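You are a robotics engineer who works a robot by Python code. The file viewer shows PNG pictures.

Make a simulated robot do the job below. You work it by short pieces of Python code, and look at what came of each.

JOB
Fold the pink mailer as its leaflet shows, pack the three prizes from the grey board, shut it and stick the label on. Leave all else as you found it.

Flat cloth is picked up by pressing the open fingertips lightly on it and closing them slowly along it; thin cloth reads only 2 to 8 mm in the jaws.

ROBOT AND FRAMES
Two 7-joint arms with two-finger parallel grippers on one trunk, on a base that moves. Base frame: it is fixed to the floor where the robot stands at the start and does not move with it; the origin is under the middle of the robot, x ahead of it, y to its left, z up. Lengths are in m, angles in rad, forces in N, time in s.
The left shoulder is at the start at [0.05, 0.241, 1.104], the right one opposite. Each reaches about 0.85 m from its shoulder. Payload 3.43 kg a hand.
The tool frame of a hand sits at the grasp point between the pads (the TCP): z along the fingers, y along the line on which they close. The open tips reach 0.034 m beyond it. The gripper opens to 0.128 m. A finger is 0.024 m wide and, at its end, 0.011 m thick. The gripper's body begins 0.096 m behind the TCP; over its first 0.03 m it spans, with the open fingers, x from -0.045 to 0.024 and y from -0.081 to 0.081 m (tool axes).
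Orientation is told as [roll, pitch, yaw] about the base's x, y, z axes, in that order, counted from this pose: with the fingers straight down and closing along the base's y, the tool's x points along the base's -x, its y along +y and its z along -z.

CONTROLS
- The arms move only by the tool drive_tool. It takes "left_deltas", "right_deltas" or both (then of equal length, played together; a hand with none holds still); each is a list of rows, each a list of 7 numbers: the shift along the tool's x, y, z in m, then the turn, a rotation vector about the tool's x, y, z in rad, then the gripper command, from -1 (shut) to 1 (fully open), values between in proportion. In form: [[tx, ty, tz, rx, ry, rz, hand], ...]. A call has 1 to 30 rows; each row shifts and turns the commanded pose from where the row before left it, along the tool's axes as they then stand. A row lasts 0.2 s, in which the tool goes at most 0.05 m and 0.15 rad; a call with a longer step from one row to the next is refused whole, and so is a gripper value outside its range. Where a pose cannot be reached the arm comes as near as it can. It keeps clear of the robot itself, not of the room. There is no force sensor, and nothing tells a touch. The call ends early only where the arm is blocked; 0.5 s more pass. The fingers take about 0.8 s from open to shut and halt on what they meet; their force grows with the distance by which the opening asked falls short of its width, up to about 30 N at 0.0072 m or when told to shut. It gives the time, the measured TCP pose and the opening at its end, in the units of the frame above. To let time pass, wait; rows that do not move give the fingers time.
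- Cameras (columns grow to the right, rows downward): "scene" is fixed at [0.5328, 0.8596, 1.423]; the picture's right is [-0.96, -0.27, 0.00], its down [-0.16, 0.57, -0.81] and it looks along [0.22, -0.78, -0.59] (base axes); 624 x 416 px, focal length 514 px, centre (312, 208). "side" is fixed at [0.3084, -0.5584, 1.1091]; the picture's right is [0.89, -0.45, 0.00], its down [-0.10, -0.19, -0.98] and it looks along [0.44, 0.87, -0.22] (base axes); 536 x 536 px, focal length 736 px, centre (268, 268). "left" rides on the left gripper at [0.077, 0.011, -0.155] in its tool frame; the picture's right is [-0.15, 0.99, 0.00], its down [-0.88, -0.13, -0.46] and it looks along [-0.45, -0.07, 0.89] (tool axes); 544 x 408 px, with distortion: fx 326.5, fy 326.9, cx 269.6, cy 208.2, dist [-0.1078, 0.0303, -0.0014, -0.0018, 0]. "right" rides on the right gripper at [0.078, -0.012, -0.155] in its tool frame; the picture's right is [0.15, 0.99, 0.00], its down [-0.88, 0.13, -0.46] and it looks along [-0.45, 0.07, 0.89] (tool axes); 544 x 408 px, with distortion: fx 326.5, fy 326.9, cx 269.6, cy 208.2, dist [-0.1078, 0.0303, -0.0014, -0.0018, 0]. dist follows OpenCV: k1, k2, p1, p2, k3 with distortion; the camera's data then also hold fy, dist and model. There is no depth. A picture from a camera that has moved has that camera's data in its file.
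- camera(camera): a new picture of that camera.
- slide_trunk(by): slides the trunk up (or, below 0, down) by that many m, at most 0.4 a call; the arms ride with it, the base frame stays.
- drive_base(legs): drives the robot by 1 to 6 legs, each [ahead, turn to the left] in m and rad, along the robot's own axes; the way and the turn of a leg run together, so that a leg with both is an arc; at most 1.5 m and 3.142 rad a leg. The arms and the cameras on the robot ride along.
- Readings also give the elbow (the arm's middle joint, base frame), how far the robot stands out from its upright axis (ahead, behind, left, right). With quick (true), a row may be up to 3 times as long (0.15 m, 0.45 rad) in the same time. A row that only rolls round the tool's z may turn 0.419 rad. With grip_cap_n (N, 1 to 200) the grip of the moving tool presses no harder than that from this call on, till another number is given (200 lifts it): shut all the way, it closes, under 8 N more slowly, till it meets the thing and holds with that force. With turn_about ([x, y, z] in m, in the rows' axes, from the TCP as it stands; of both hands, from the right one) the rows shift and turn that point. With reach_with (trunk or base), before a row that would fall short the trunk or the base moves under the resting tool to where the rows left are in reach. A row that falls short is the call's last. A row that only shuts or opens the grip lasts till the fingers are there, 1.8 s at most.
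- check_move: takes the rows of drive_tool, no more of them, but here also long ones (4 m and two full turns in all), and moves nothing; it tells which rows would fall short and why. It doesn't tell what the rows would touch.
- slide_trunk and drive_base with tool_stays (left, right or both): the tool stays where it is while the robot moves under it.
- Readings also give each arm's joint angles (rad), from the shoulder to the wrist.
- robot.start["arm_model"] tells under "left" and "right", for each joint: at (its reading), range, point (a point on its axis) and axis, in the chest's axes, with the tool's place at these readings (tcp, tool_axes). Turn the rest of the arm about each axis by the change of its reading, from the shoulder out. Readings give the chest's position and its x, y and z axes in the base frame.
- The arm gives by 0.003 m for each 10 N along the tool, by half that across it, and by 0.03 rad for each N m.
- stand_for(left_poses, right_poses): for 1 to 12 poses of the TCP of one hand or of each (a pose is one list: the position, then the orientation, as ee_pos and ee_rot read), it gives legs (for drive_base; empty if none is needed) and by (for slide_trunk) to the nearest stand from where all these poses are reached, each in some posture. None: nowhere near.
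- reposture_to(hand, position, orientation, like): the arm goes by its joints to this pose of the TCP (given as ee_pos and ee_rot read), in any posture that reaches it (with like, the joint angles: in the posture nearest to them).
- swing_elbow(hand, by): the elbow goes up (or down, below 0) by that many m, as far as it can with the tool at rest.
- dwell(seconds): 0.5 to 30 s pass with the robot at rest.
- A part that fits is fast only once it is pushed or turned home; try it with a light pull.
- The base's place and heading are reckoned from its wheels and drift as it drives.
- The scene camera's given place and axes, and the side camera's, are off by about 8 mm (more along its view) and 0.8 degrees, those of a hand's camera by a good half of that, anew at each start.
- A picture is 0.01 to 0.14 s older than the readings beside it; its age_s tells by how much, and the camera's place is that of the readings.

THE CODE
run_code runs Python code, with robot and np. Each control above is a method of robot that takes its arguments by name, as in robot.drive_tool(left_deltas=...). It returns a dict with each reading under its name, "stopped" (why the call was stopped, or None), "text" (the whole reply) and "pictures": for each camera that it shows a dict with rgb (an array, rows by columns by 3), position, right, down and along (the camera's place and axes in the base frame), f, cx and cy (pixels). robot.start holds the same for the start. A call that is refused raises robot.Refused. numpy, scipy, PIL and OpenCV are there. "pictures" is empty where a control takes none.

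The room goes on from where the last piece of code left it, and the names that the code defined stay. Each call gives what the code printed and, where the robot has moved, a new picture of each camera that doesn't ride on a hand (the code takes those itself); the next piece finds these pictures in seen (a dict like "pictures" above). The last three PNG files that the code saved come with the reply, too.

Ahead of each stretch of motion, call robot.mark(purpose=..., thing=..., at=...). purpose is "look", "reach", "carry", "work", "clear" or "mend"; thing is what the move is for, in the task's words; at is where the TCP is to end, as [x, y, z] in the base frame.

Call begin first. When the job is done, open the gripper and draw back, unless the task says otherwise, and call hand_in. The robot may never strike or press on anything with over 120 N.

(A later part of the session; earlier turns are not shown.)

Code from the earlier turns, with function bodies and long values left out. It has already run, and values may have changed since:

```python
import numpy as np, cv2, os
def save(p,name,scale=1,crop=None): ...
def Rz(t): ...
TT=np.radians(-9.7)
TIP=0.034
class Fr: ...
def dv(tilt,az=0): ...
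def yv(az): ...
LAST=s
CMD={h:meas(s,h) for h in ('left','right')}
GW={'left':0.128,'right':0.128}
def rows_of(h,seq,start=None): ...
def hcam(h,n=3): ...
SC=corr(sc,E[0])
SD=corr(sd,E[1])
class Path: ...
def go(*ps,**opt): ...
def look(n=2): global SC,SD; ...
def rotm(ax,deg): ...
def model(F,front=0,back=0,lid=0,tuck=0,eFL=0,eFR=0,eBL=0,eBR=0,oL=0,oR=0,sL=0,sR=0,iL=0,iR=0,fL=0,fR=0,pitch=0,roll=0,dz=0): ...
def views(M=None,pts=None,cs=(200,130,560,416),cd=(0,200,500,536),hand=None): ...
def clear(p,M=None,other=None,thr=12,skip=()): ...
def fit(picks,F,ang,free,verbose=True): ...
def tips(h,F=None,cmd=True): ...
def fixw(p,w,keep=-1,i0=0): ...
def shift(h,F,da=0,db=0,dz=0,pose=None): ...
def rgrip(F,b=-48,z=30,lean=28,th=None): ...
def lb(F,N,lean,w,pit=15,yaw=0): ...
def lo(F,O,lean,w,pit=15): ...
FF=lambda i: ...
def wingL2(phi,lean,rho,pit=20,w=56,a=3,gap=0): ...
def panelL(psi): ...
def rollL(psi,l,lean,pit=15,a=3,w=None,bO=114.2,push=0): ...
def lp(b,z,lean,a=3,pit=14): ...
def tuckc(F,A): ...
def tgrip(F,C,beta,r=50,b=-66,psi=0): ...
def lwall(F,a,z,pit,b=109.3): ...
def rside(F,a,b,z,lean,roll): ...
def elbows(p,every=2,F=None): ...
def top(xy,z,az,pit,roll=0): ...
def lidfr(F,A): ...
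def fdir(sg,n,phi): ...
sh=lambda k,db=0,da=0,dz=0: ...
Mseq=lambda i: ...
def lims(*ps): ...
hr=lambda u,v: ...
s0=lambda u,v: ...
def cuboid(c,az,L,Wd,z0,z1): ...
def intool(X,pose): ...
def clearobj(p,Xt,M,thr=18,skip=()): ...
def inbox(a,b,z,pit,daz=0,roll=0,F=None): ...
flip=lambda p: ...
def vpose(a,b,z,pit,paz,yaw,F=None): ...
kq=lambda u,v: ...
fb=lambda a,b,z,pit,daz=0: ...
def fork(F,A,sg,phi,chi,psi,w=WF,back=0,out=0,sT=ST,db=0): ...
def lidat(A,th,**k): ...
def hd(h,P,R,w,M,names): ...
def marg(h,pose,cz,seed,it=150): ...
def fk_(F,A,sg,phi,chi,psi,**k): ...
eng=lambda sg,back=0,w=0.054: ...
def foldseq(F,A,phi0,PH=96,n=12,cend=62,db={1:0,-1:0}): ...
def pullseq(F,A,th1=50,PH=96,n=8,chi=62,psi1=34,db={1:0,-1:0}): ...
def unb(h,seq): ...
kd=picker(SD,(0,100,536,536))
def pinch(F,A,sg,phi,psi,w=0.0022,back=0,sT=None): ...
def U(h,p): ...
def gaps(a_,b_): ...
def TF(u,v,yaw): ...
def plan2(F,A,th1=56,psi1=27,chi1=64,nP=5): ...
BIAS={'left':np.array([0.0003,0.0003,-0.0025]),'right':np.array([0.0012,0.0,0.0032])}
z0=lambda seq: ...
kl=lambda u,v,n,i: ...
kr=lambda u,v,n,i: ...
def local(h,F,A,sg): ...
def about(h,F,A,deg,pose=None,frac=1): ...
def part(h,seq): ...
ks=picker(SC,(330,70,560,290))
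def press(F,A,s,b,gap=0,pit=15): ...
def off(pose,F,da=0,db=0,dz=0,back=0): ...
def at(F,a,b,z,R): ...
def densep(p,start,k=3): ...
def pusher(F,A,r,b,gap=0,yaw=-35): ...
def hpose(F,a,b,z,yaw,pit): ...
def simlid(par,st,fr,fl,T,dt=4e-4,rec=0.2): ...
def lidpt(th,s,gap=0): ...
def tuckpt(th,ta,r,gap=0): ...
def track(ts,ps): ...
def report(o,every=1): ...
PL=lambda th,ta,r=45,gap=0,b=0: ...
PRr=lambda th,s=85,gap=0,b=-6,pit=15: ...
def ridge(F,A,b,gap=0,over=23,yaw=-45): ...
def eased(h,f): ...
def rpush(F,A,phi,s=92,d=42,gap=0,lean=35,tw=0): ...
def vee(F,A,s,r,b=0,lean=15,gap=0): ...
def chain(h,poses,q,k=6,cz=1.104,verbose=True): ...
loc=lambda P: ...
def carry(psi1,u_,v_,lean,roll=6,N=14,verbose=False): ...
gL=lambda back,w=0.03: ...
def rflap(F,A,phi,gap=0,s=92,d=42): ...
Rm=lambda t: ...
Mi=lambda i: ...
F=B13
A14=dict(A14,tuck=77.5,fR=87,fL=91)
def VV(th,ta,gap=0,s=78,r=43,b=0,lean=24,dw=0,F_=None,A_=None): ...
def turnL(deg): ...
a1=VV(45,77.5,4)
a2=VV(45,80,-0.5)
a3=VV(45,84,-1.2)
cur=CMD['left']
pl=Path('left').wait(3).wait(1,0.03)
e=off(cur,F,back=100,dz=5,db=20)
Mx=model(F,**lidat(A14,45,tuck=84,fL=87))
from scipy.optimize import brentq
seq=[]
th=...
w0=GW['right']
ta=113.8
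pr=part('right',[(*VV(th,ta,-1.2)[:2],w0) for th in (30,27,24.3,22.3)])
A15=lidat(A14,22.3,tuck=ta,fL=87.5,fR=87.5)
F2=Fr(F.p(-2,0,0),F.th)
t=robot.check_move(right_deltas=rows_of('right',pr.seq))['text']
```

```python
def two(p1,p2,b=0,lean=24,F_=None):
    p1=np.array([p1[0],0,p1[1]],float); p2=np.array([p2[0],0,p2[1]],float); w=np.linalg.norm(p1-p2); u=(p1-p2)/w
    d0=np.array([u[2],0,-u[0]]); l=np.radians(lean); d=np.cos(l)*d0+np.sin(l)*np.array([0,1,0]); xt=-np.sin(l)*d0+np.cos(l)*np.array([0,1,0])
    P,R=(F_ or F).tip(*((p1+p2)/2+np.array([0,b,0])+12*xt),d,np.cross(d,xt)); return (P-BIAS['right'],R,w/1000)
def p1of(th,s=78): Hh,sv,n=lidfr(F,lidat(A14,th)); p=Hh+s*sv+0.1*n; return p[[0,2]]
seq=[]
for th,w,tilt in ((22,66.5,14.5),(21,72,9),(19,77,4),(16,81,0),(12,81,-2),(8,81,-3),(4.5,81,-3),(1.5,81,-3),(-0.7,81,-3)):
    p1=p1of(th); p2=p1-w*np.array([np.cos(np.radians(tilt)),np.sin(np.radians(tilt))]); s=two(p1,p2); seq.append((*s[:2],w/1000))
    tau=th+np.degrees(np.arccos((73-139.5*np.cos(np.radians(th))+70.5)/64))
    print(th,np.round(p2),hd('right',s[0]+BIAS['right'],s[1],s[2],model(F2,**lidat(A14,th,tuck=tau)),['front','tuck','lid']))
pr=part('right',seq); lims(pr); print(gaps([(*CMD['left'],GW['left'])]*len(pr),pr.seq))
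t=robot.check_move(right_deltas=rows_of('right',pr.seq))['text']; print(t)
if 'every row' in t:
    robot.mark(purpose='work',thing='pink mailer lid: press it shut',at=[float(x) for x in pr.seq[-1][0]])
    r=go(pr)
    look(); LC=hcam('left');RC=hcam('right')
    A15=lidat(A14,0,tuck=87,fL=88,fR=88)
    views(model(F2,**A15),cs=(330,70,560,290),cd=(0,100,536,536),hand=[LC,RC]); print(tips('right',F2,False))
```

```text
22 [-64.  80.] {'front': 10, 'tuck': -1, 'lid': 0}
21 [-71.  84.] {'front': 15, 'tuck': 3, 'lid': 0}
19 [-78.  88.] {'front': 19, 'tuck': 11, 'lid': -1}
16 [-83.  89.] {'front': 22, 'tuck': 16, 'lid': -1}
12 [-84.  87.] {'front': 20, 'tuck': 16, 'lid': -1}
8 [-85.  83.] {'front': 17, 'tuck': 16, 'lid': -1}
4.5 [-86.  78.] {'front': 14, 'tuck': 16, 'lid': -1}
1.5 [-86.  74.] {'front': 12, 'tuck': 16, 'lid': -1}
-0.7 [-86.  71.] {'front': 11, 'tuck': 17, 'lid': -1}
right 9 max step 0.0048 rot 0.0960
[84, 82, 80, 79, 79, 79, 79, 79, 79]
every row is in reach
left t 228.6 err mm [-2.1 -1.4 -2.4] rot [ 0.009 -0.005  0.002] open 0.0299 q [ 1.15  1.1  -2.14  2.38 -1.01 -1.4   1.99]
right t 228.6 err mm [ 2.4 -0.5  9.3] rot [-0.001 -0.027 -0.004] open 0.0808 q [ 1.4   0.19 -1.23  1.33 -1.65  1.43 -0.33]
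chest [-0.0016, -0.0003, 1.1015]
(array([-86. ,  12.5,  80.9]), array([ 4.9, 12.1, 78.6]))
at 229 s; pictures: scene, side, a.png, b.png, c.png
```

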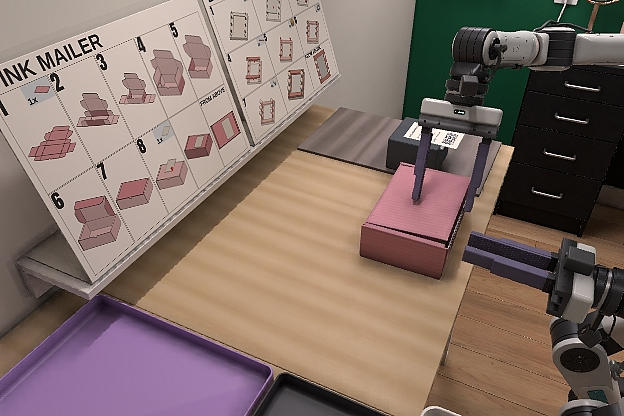

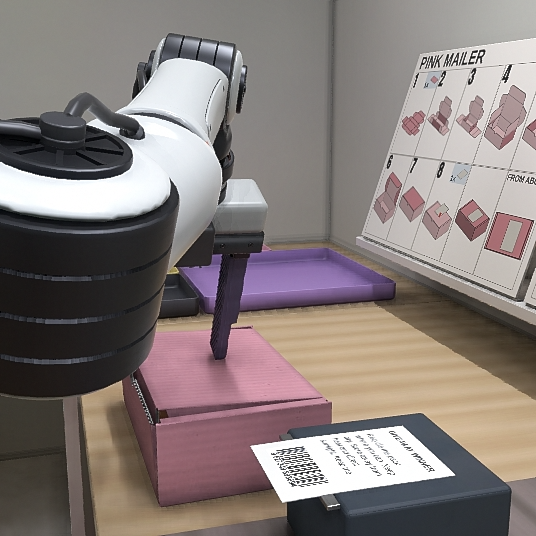

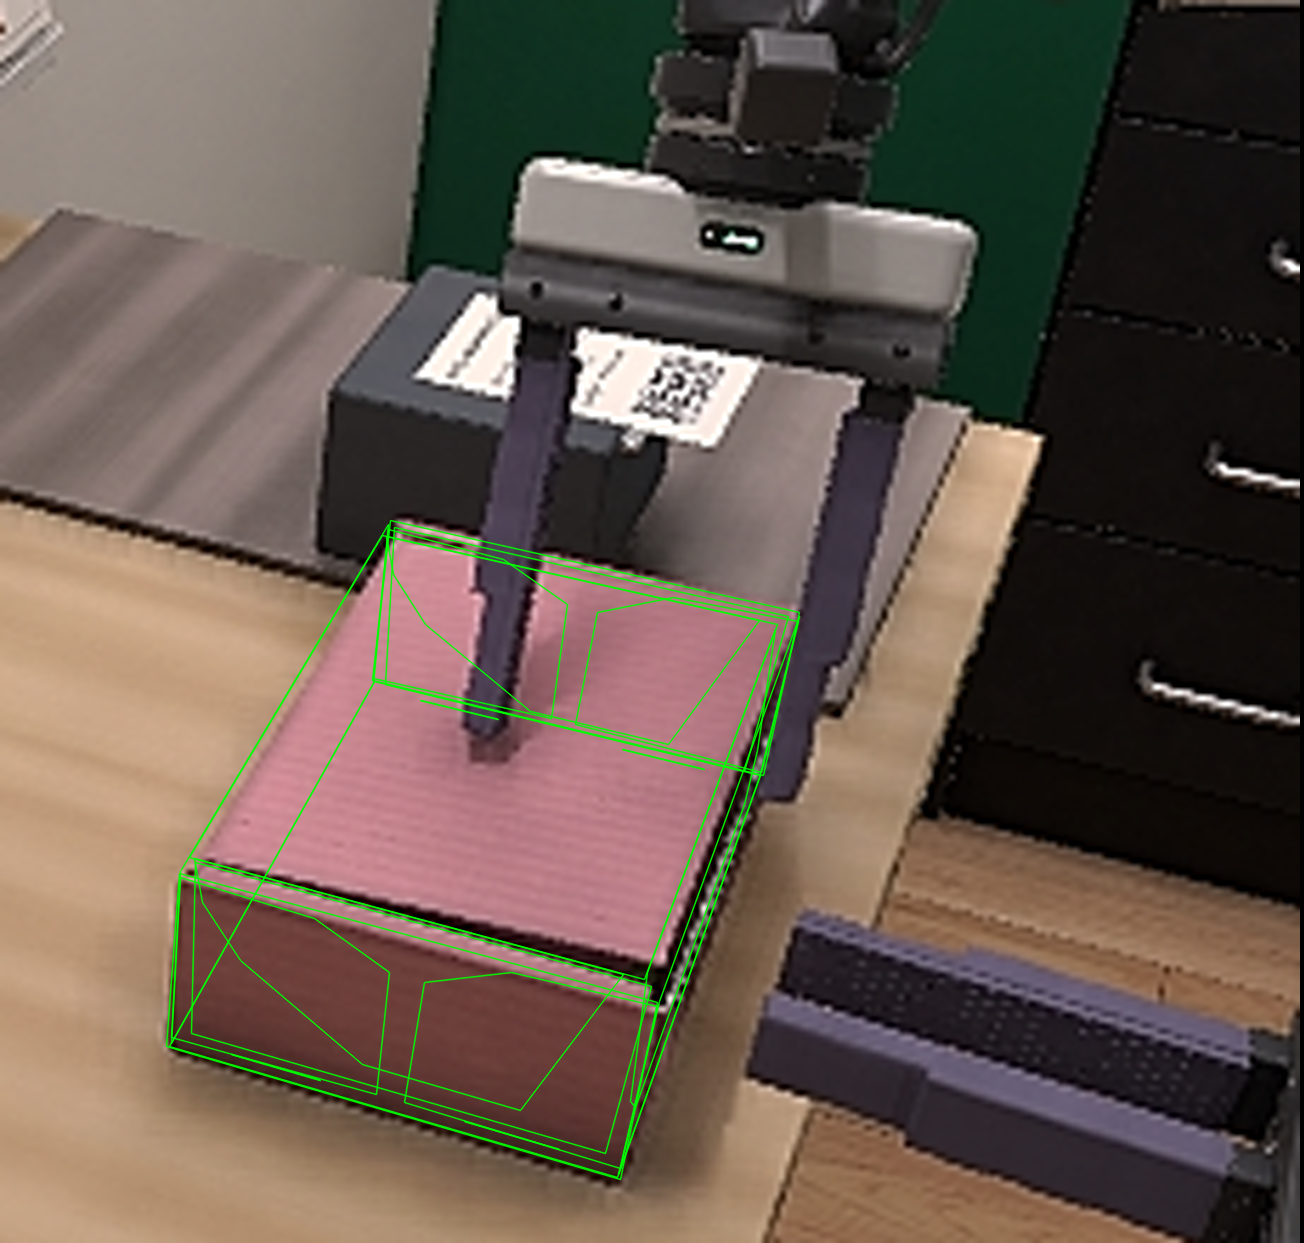

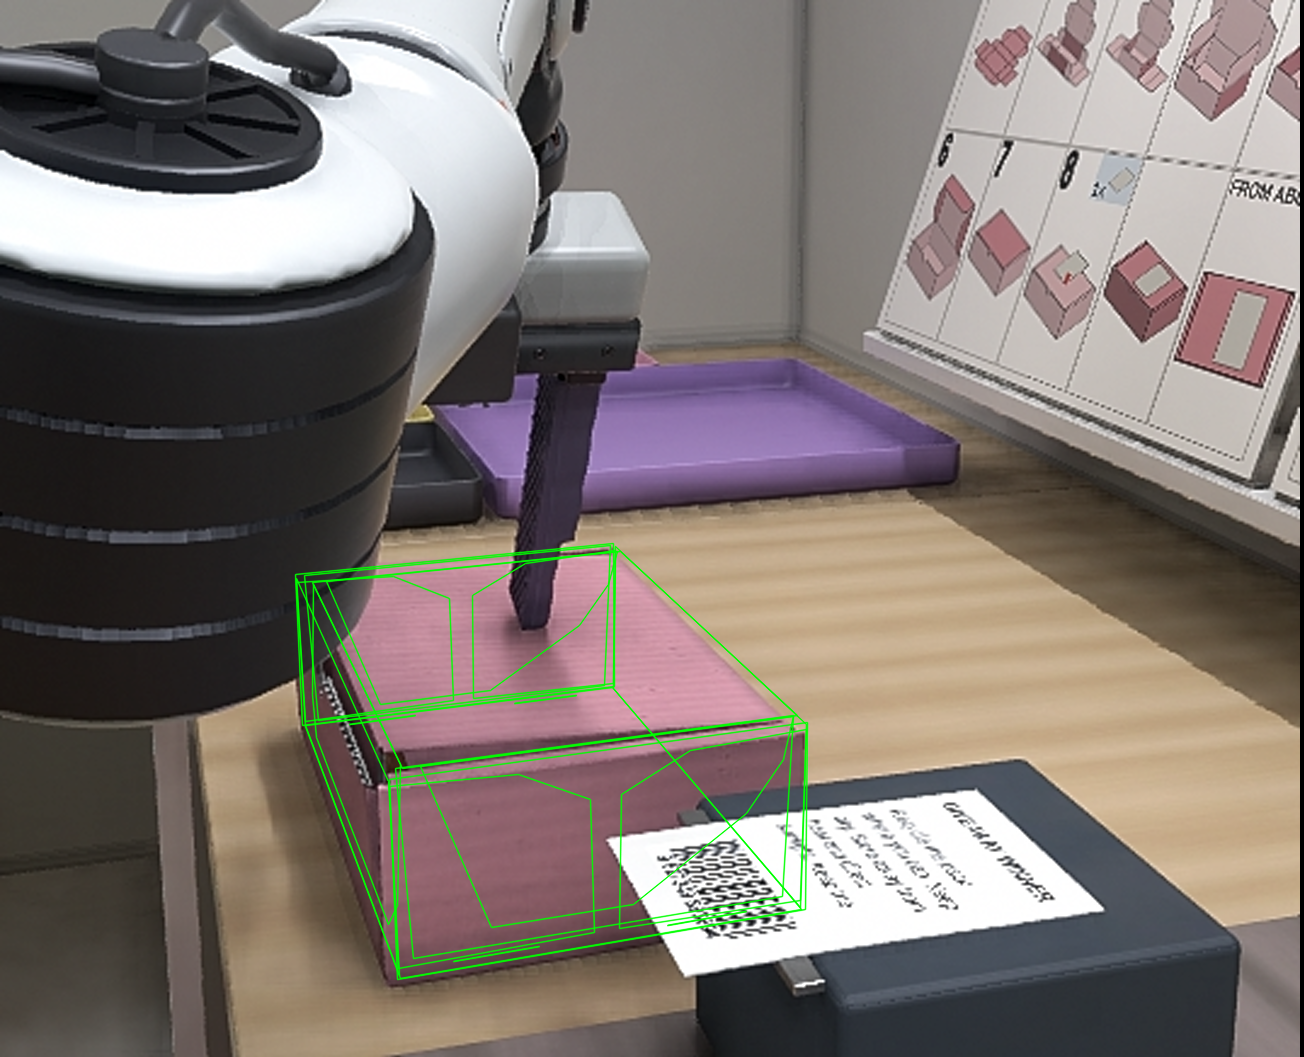

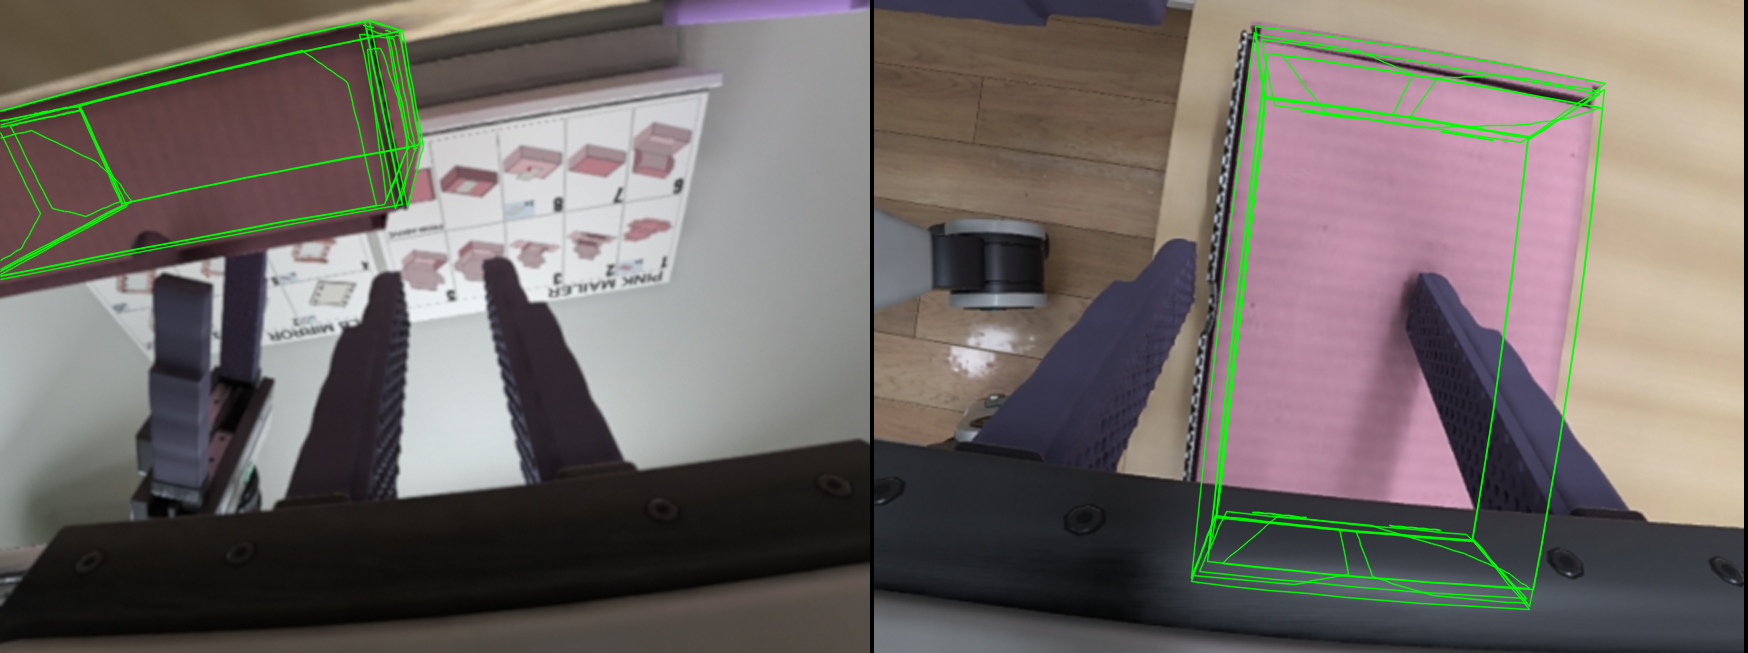

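```python
picks=[ks(169,1050,'oL',1),ks(620,1182,'oL',0),ks(178,880,'oL',2),ks(662,1012,'oL',3),ks(665,963,'lid',2),ks(205,862,'lid',1),
 kd(392,985,'oR',0),kd(806,732,'oR',2),kd(385,788,'oR',3),kd(388,752,'lid',3),kd(790,718,'lid',0),kl(387,226,'lid',2),kl(407,207,'oL',3),kr(1252,32,'lid',2),kr(1598,92,'oL',2)]
B14,A15=fit(picks,F2,lidat(A14,4,tuck=91,fL=88,fR=88),['a','b','yaw','lid','back'])
print('theta',180-A15['back']-A15['lid'], B14.c@Rz(TT), np.degrees(B14.th)); Mx=model(B14,**A15)
print(np.round([B14.inv(p) for p in Mx['tuck'][:4]],1),np.round([B14.inv(p) for p in Mx['fL'][3:5]],1),tips('right',B14,False))
save(SD,'a.png',8,(120,340,280,450)); save(RC,'b.png',4.5,(170,0,330,300)); save(LC,'c.png',4.5,(0,60,290,200))
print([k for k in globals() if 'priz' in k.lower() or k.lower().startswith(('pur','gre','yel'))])
```

```text
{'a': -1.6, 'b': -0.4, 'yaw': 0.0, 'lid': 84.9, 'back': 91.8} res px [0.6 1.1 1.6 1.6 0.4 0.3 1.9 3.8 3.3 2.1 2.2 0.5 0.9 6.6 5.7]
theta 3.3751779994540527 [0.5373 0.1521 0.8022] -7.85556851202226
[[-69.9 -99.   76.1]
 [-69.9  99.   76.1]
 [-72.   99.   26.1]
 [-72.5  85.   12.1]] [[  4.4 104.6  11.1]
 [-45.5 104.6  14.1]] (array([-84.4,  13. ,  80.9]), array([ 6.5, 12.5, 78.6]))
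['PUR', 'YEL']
at 229 s; pictures: a.png, b.png, c.png
```

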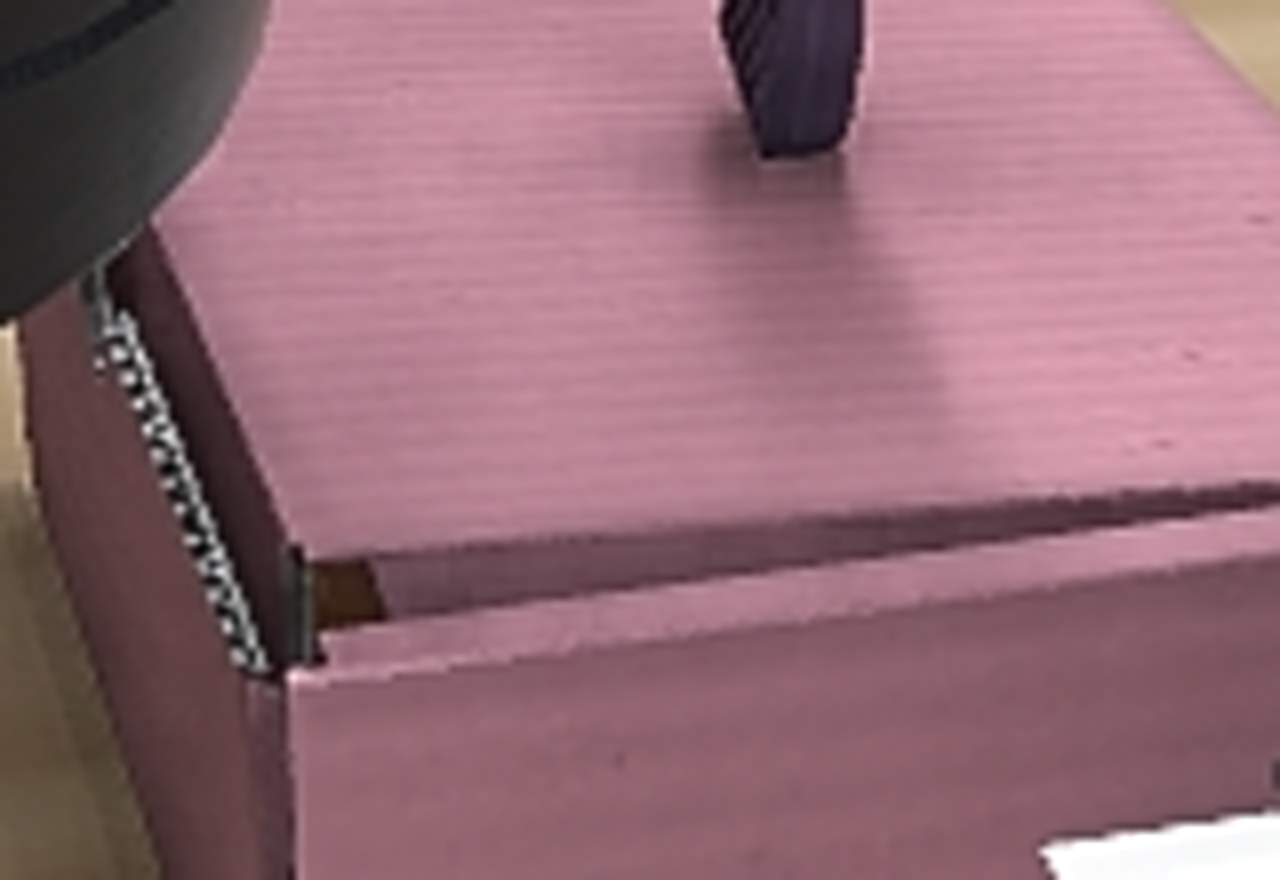

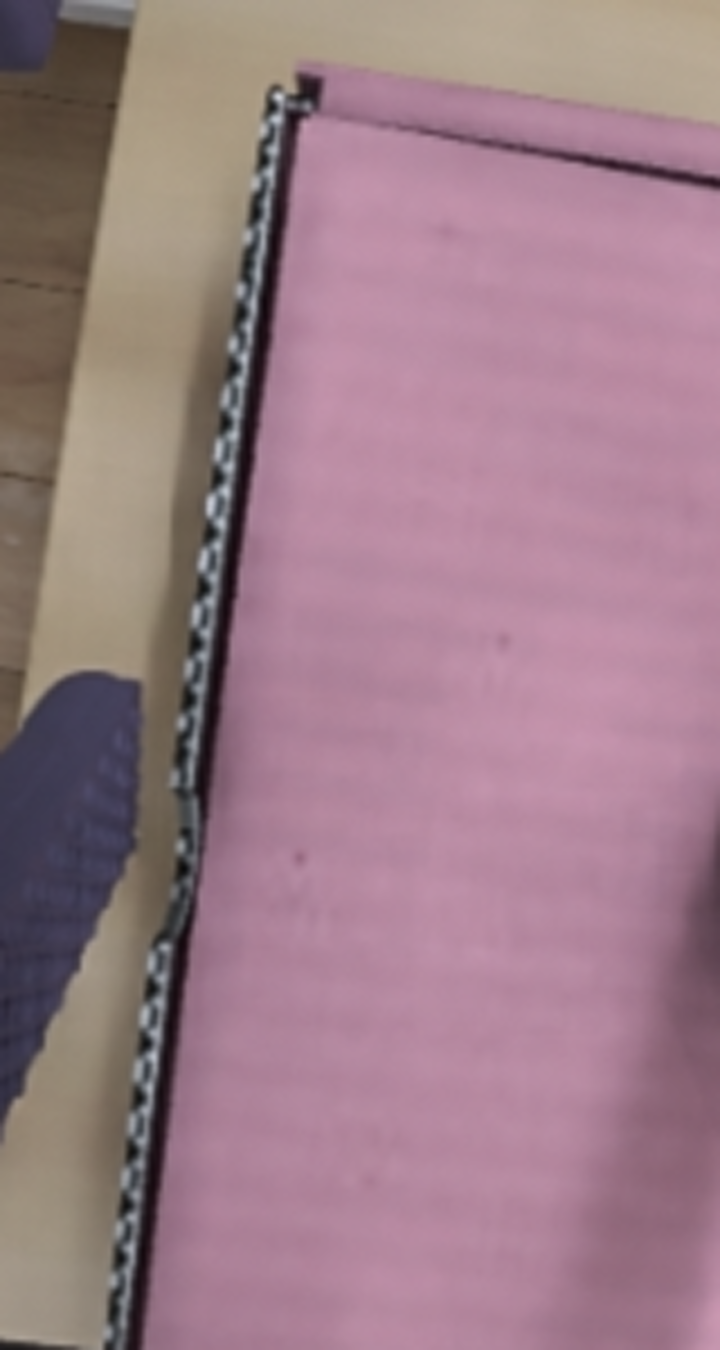

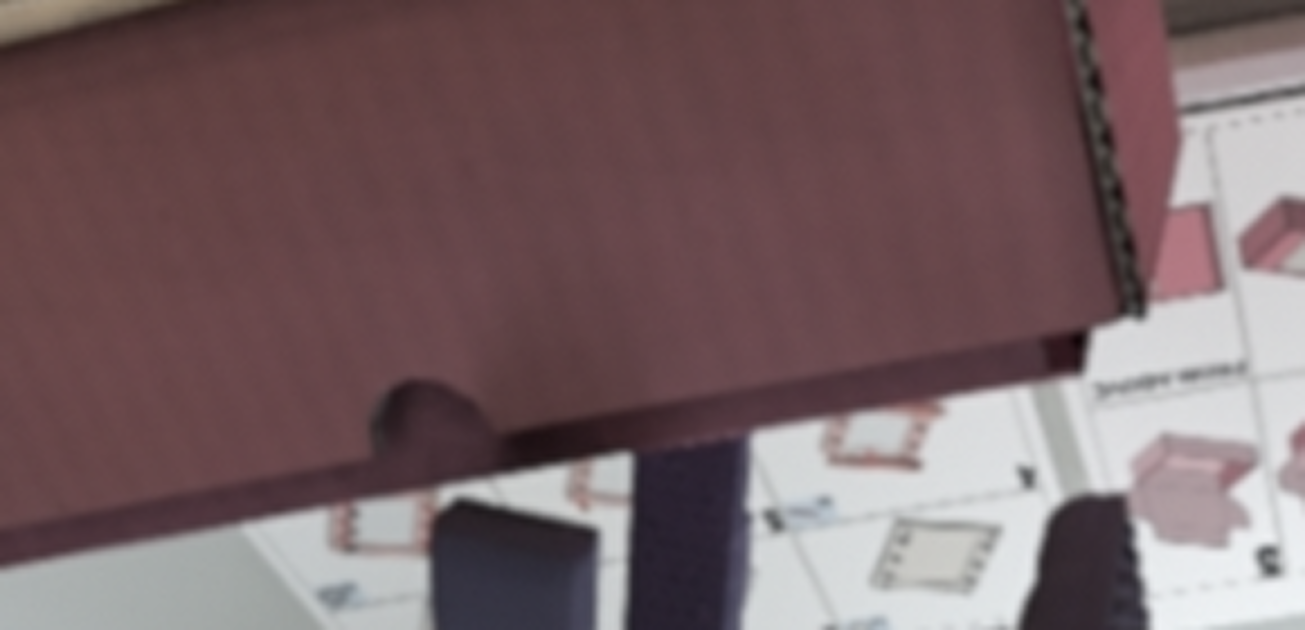

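```python
pressed=(*CMD['right'],GW['right'])
pr=Path('right').to(off(pressed,F,dz=6),n=1).to(off(pressed,F,dz=11),n=1).to(off(pressed,F,dz=14),n=1).wait(1)
robot.mark(purpose='mend',thing='pink mailer lid: ease off so that the tuck can settle',at=[float(x) for x in pr.seq[-1][0]])
r=go(pr)
look(); LC=hcam('left');RC=hcam('right'); print(tips('right',B14,False))
save(SD,'a.png',8,(120,340,280,450)); save(RC,'b.png',4.5,(170,0,330,300)); save(LC,'c.png',4.5,(0,60,290,200))
```

```text
left t 229.7 err mm [-1.8 -0.7 -3.6] rot [ 0.009 -0.004  0.002] open 0.0299 q [ 1.15  1.1  -2.14  2.38 -1.01 -1.4   1.99]
right t 229.7 err mm [ 0.5 -1.5  2.2] rot [-0.002 -0.015 -0.002] open 0.081 q [ 1.42  0.18 -1.23  1.32 -1.63  1.45 -0.33]
chest [0.0009, -0.0, 1.1021]
(array([-86.6,  11.5,  88.4]), array([ 4.4, 11.3, 85. ]))
at 230 s; pictures: scene, side, a.png, b.png, c.png
```

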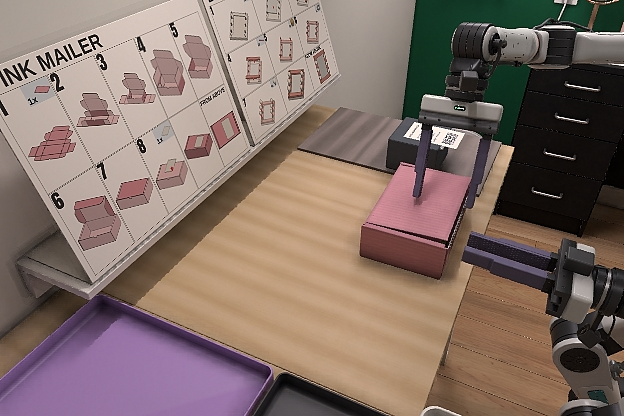

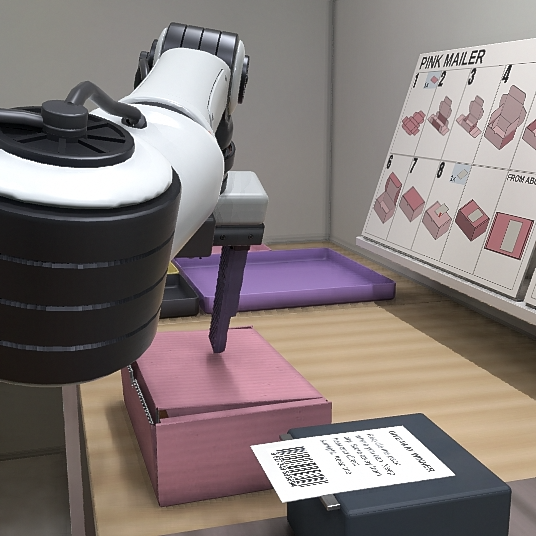

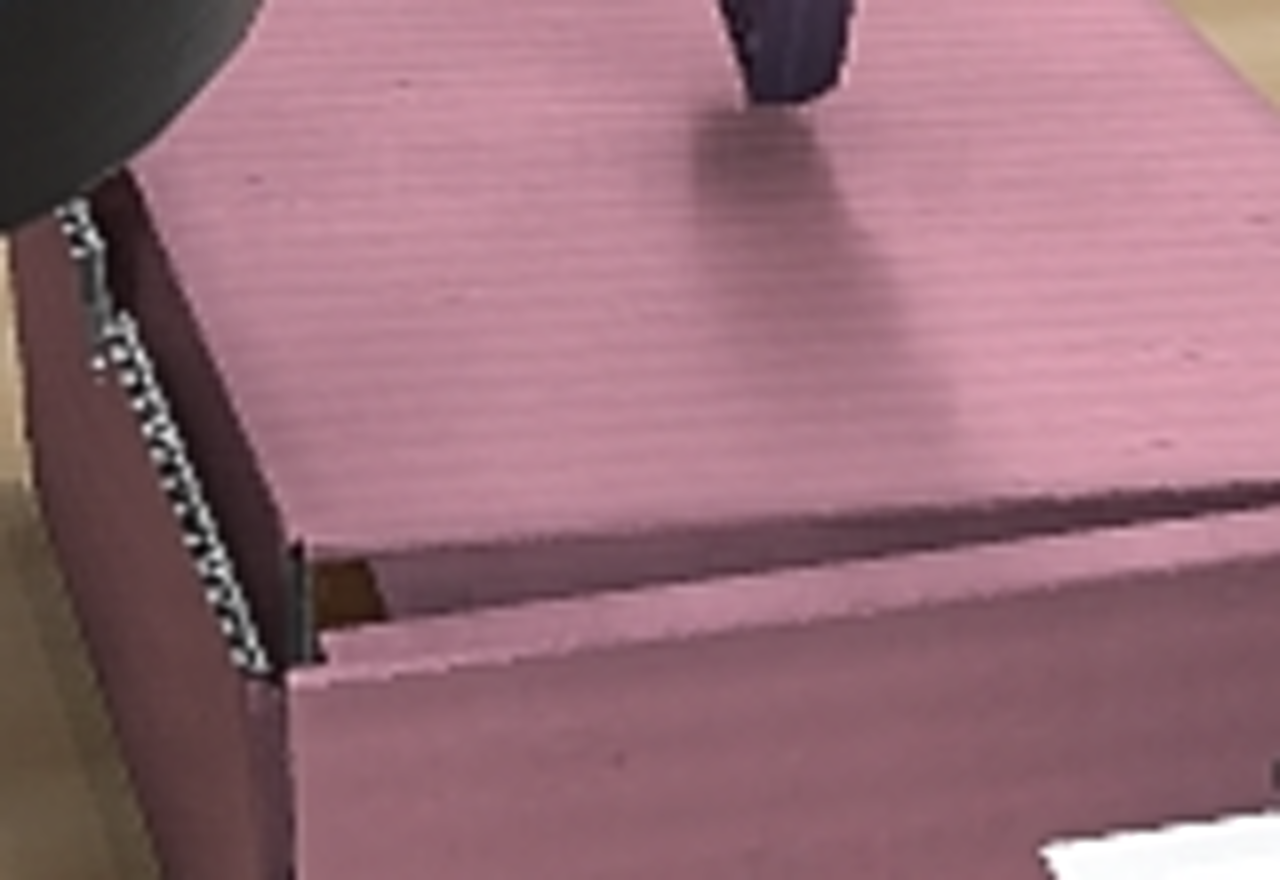

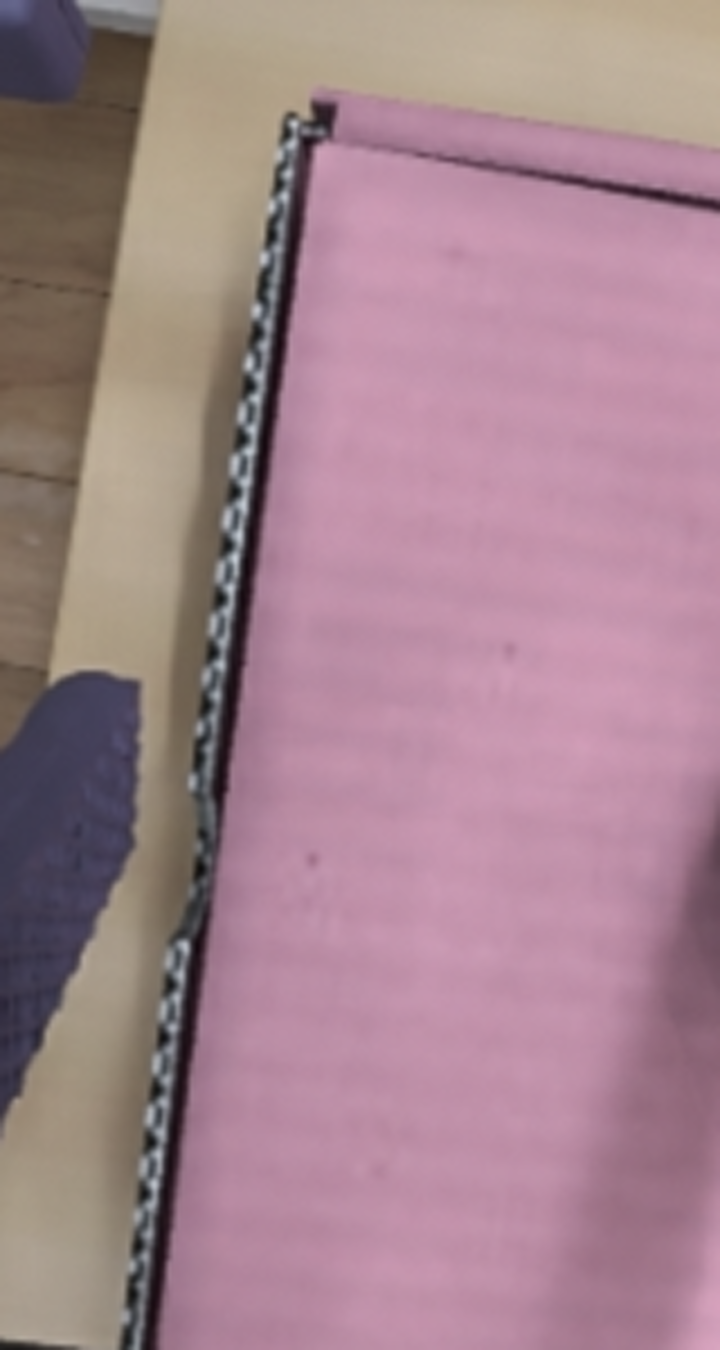

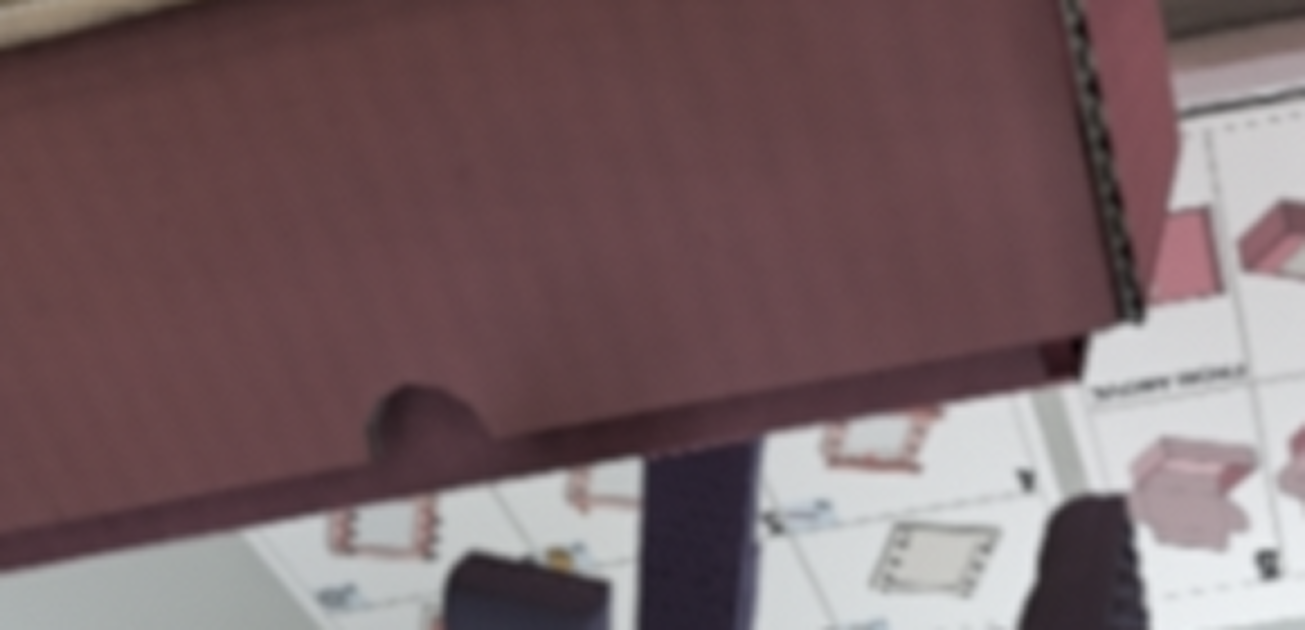

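```python
F=B14; BIAS['right']=np.array([0.0005,-0.0015,0.0025])
tp=lambda z,w=24,a=-52:two((a+w,z+0.3),(a,z),F_=B14)
pr=Path('right')
pr.to(two((-8,85),(-68,86),F_=B14),0.055,n=1).to(two((-22,85),(-56,85),F_=B14),0.024,n=1).to(tp(82),0.024,n=1)
for z in (77,74.5,72.5,70.5,69): pr.to(tp(z),0.024,n=1)
lims(pr); print(gaps([(*CMD['left'],GW['left'])]*len(pr),pr.seq))
robot.mark(purpose='work',thing='pink mailer lid: press it home',at=[float(x) for x in pr.seq[-1][0]])
r=go(pr)
look(); LC=hcam('left');RC=hcam('right'); print(tips('right',B14,False))
save(SD,'a.png',8,(120,340,280,450)); save(SC,'b.png',8,(350,160,490,290)); save(LC,'c.png',4.5,(0,60,290,200))
```

```text
right 8 max step 0.0050 rot 0.0357
[84, 89, 89, 89, 89, 89, 89, 89]
left t 231.5 err mm [-1.8  1.2 -2.8] rot [ 0.009 -0.005  0.004] open 0.0299 q [ 1.15  1.1  -2.14  2.38 -1.01 -1.4   1.99]
right t 231.5 err mm [1.1 0.1 8.4] rot [ 0.011 -0.013 -0.003] open 0.0241 q [ 1.41  0.21 -1.24  1.39 -1.68  1.41 -0.31]
chest [-0.0022, 0.0001, 1.1008]
(array([-56.3,  13.1,  79.7]), array([-22.3,  13. ,  80.5]))
at 232 s; pictures: scene, side, a.png, b.png, c.png
```

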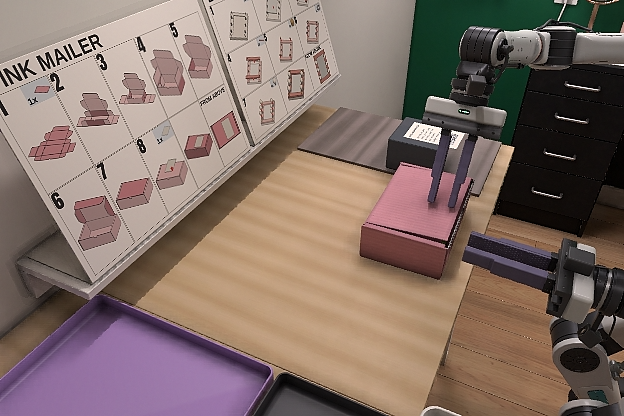

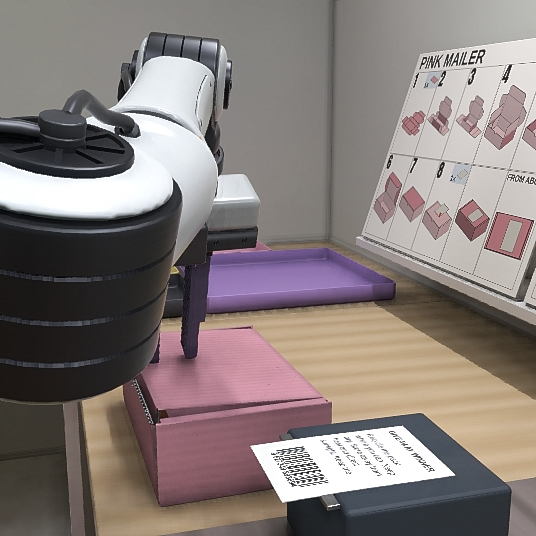

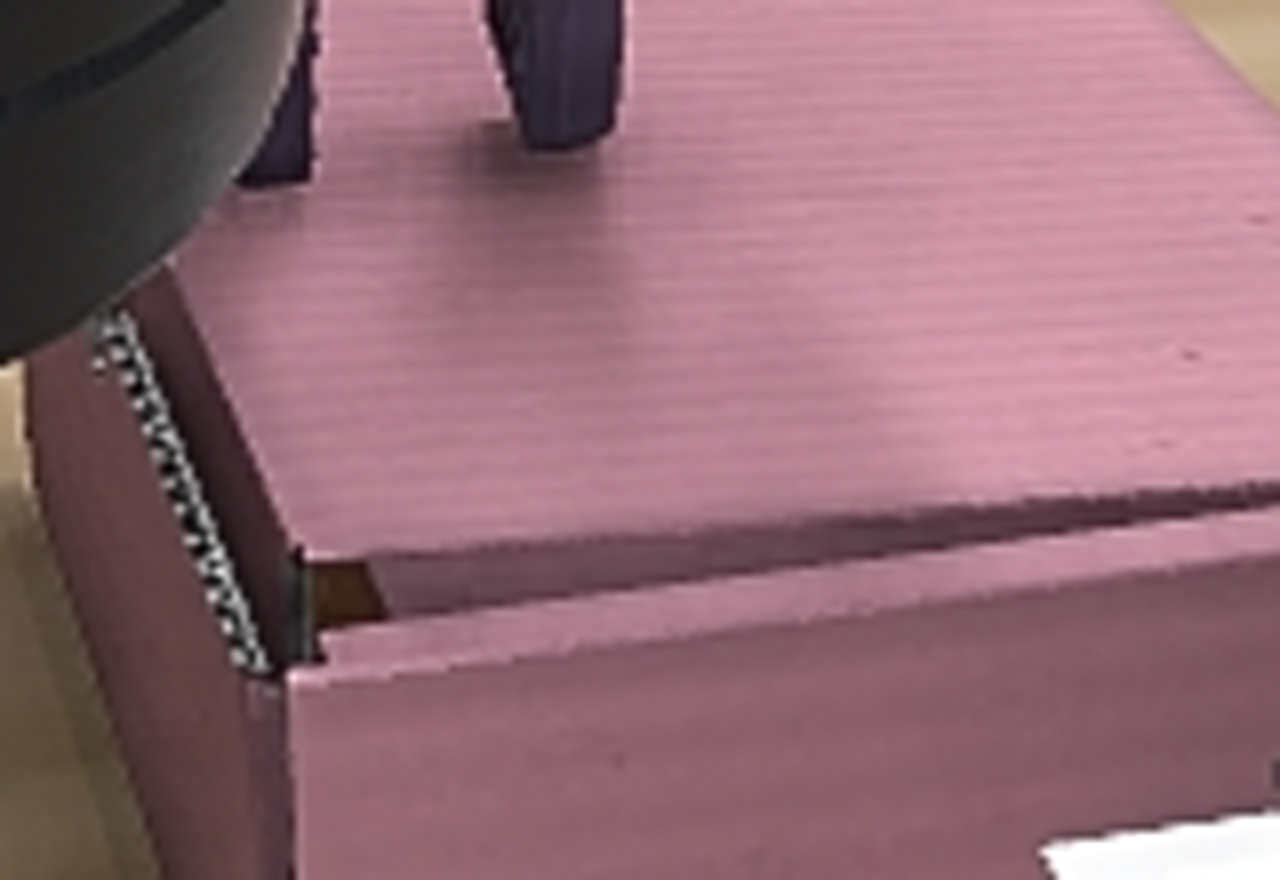

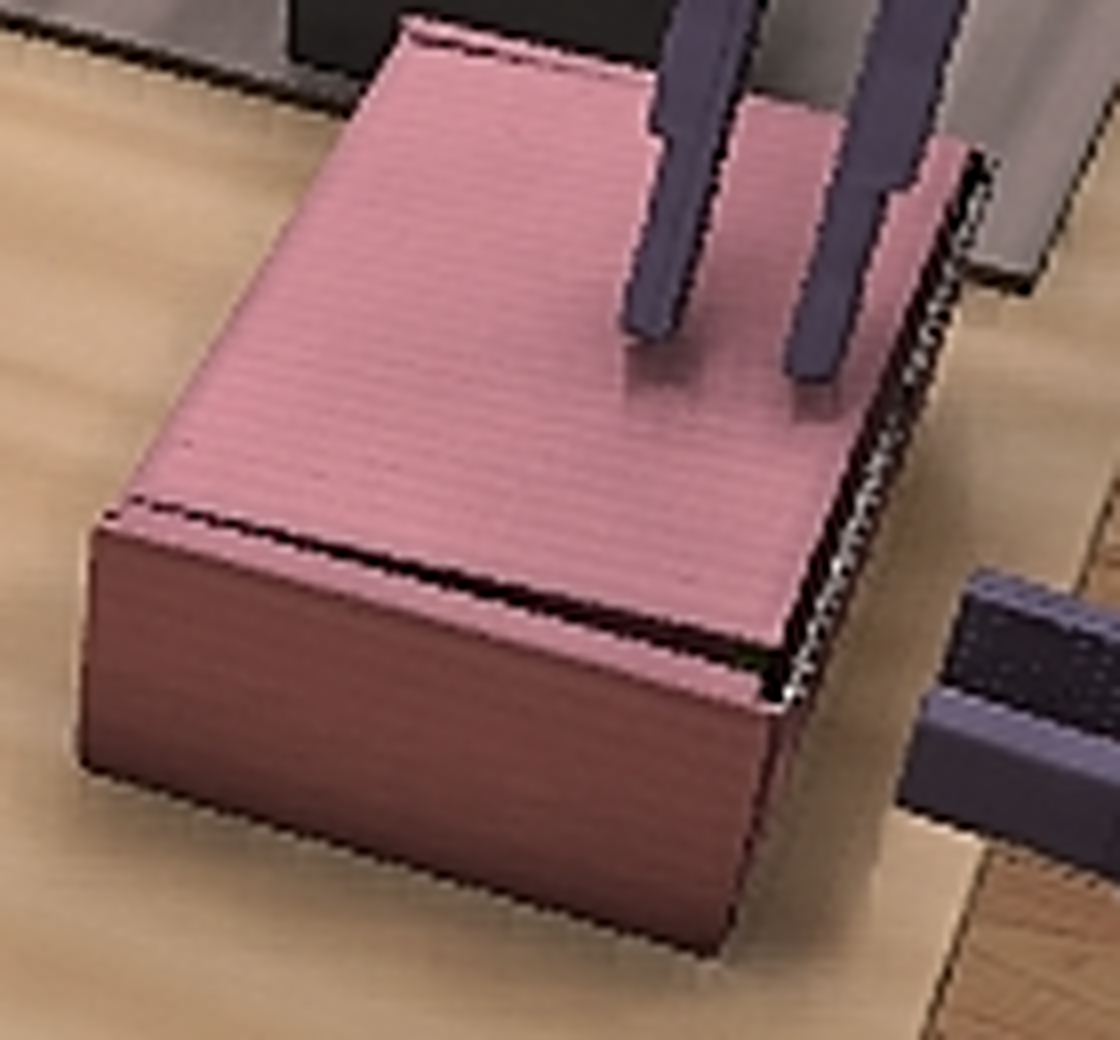

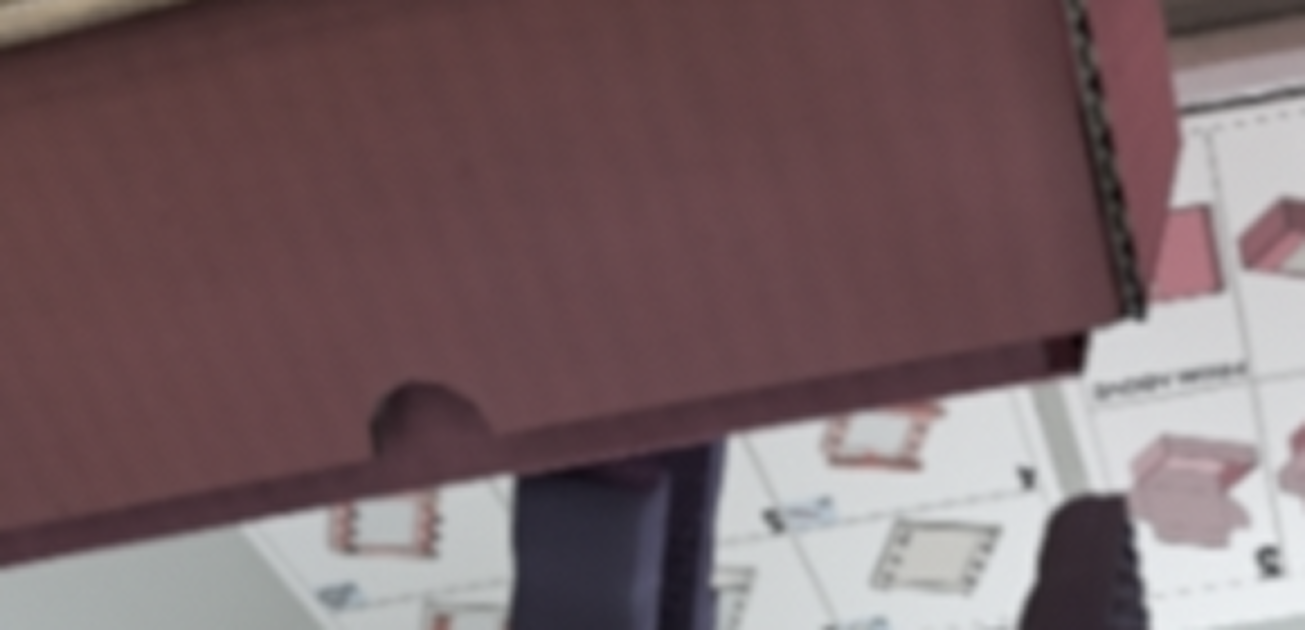

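```python
F=B14; Mc=model(F,**dict(A15,front=87)); BIAS['left']=np.array([-0.001,0.,-0.003]); BIAS['right']=np.array([0.0005,-0.001,0.0025])
piv=np.array([72.6,0,-2.2]); CA,CZ=-38,42
def clampL(tilt,gap,yaw=-17,t0=10):
    Q=rotm((0,1,0),tilt); Q0=rotm((0,1,0),t0); d=Q0@dv(90,yaw); y=Q0@yv(yaw)
    c=np.array([CA,113.6+gap,CZ])+10.3*y; c=piv+Q@(c-piv)
    return U('left',F.tip(*c,Q@d,Q@y))
def clampR(tilt,gap,lean=28,t0=-42):
    Q=rotm((0,1,0),tilt); Q0=rotm((0,1,0),t0); d=Q0@dv(lean,90); xt=Q0@np.array([0,np.cos(np.radians(lean)),np.sin(np.radians(lean))])
    c=np.array([CA,-113.6-gap+0.7,CZ])-12*xt; c=piv+Q@(c-piv)
    return U('right',F.tip(*c,Q@d,Q@np.cross(d,xt)))
for f_ in (clampL,clampR):
    for t in (0,52): P,R=f_(t,0); print(f_.__name__,t,np.round(F.inv(P+TIP*R[:,2])),np.round(F.R.T@R[:,2],2))
for yw in (-12,-17,-25):
    print(yw); chain('left',[CMD['left'],clampL(0,10,yw),clampL(26,0,yw),clampL(52,0,yw)],LAST['left_joint angles'])
chain('right',[CMD['right'],clampR(0,10),clampR(26,0),clampR(52,0)],LAST['right_joint angles'])
clear(part('left',[(*clampL(0,0),0.)]),Mc,False,thr=25); clear(part('right',[(*clampR(t,0),0.024) for t in (0,15,30,52)]),None,False,thr=35); print(hd('right',*clampR(0,0),0.024,Mc,['oR','lid','front']))
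```

```text
clampL 0 [-34. 124.  44.] [ 0.94 -0.29 -0.17]
clampL 52 [ 42. 124. 113.] [ 0.45 -0.29 -0.84]
clampR 0 [ -35. -123.   35.] [ 0.59  0.47 -0.66]
clampR 52 [  38. -123.  104.] [-0.15  0.47 -0.87]
-12
   q [ 1.    1.19 -1.74  2.16 -0.82 -0.78  2.06] margin 0.16 err 0.000 min|j6| 0.78 dq 0.13 elbow [0.16 0.52 1.03] wrist [0.29 0.29 0.89]
   q [ 1.47  1.14 -1.67  2.17  0.63 -0.77  1.2 ] margin 0.28 err 0.000 min|j6| 0.69 dq 0.26 elbow [0.2  0.51 1.09] wrist [0.36 0.27 1.05]
   q [ 1.65  0.81 -1.54  1.62  1.49 -1.14  0.65] margin 0.41 err 0.000 min|j6| 0.80 dq 0.20 elbow [0.28 0.45 1.12] wrist [0.5  0.25 1.15]
-17
   q [ 1.01  1.23 -1.74  2.12 -0.94 -0.64  2.19] margin 0.16 err 0.000 min|j6| 0.64 dq 0.15 elbow [0.15 0.53 1.04] wrist [0.3  0.31 0.89]
   q [ 1.59  1.17 -1.82  2.13  0.72 -0.58  1.14] margin 0.33 err 0.000 min|j6| 0.52 dq 0.30 elbow [0.19 0.52 1.1 ] wrist [0.37 0.29 1.04]
   q [ 1.7   0.84 -1.64  1.58  1.64 -1.04  0.54] margin 0.45 err 0.000 min|j6| 0.63 dq 0.23 elbow [0.27 0.46 1.13] wrist [0.5  0.27 1.14]
-25
   q [ 1.02  1.27 -1.72  2.02 -1.3  -0.46  2.56] margin 0.17 err 0.000 min|j6| 0.46 dq 0.19 elbow [0.14 0.53 1.04] wrist [0.32 0.34 0.89]
   q [ 2.06  1.09 -2.41  2.03  0.67 -0.19  1.31] margin 0.16 err 0.000 min|j6| 0.19 dq 0.39 elbow [0.19 0.51 1.16] wrist [0.39 0.32 1.03]
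   q [ 1.84  0.85 -1.89  1.51  1.99 -0.86  0.28] margin 0.01 err 0.000 min|j6| 0.13 dq 0.59 elbow [0.26 0.46 1.16] wrist [0.52 0.3  1.13]
   q [ 1.19  0.86 -1.49  2.25 -2.61  1.04 -0.04] margin 0.25 err 0.000 min|j6| 1.04 dq 0.22 elbow [ 0.25 -0.46  1.02] wrist [ 0.33 -0.17  1.01]
   q [ 1.44  0.73 -1.38  1.83 -1.72  1.14 -0.41] margin 0.31 err 0.000 min|j6| 1.04 dq 0.17 elbow [ 0.29 -0.43  1.07] wrist [ 0.45 -0.18  1.11]
   q [ 1.54  0.41 -1.37  1.02 -1.22  1.5  -0.78] margin 0.50 err 0.000 min|j6| 1.18 dq 0.17 elbow [ 0.34 -0.35  1.1 ] wrist [ 0.6  -0.2   1.14]
   left ('f+', 'front') [(0, 23)]
   left ('f+', 'eFL') [(0, 12)]
   left ('f+', 'oL') [(0, 10)]
   left ('f+', 'iL') [(0, 15)]
   left ('f+', 'fL') [(0, 19)]
   left ('f-', 'front') [(0, 7)]
   left ('f-', 'lid') [(0, 19)]
   left ('f-', 'tuck') [(0, 18)]
   left ('f-', 'eFL') [(0, 4)]
   left ('f-', 'oL') [(0, 2)]
   left ('f-', 'iL') [(0, 7)]
   left ('f-', 'fL') [(0, 10)]
   right ('f-', 'table') [(0, 20)]
   right ('f-', 'board') [(0, 32)]
{'oR': -1, 'lid': 18, 'front': 11}
at 232 s; pictures: none, as the robot has not moved
```

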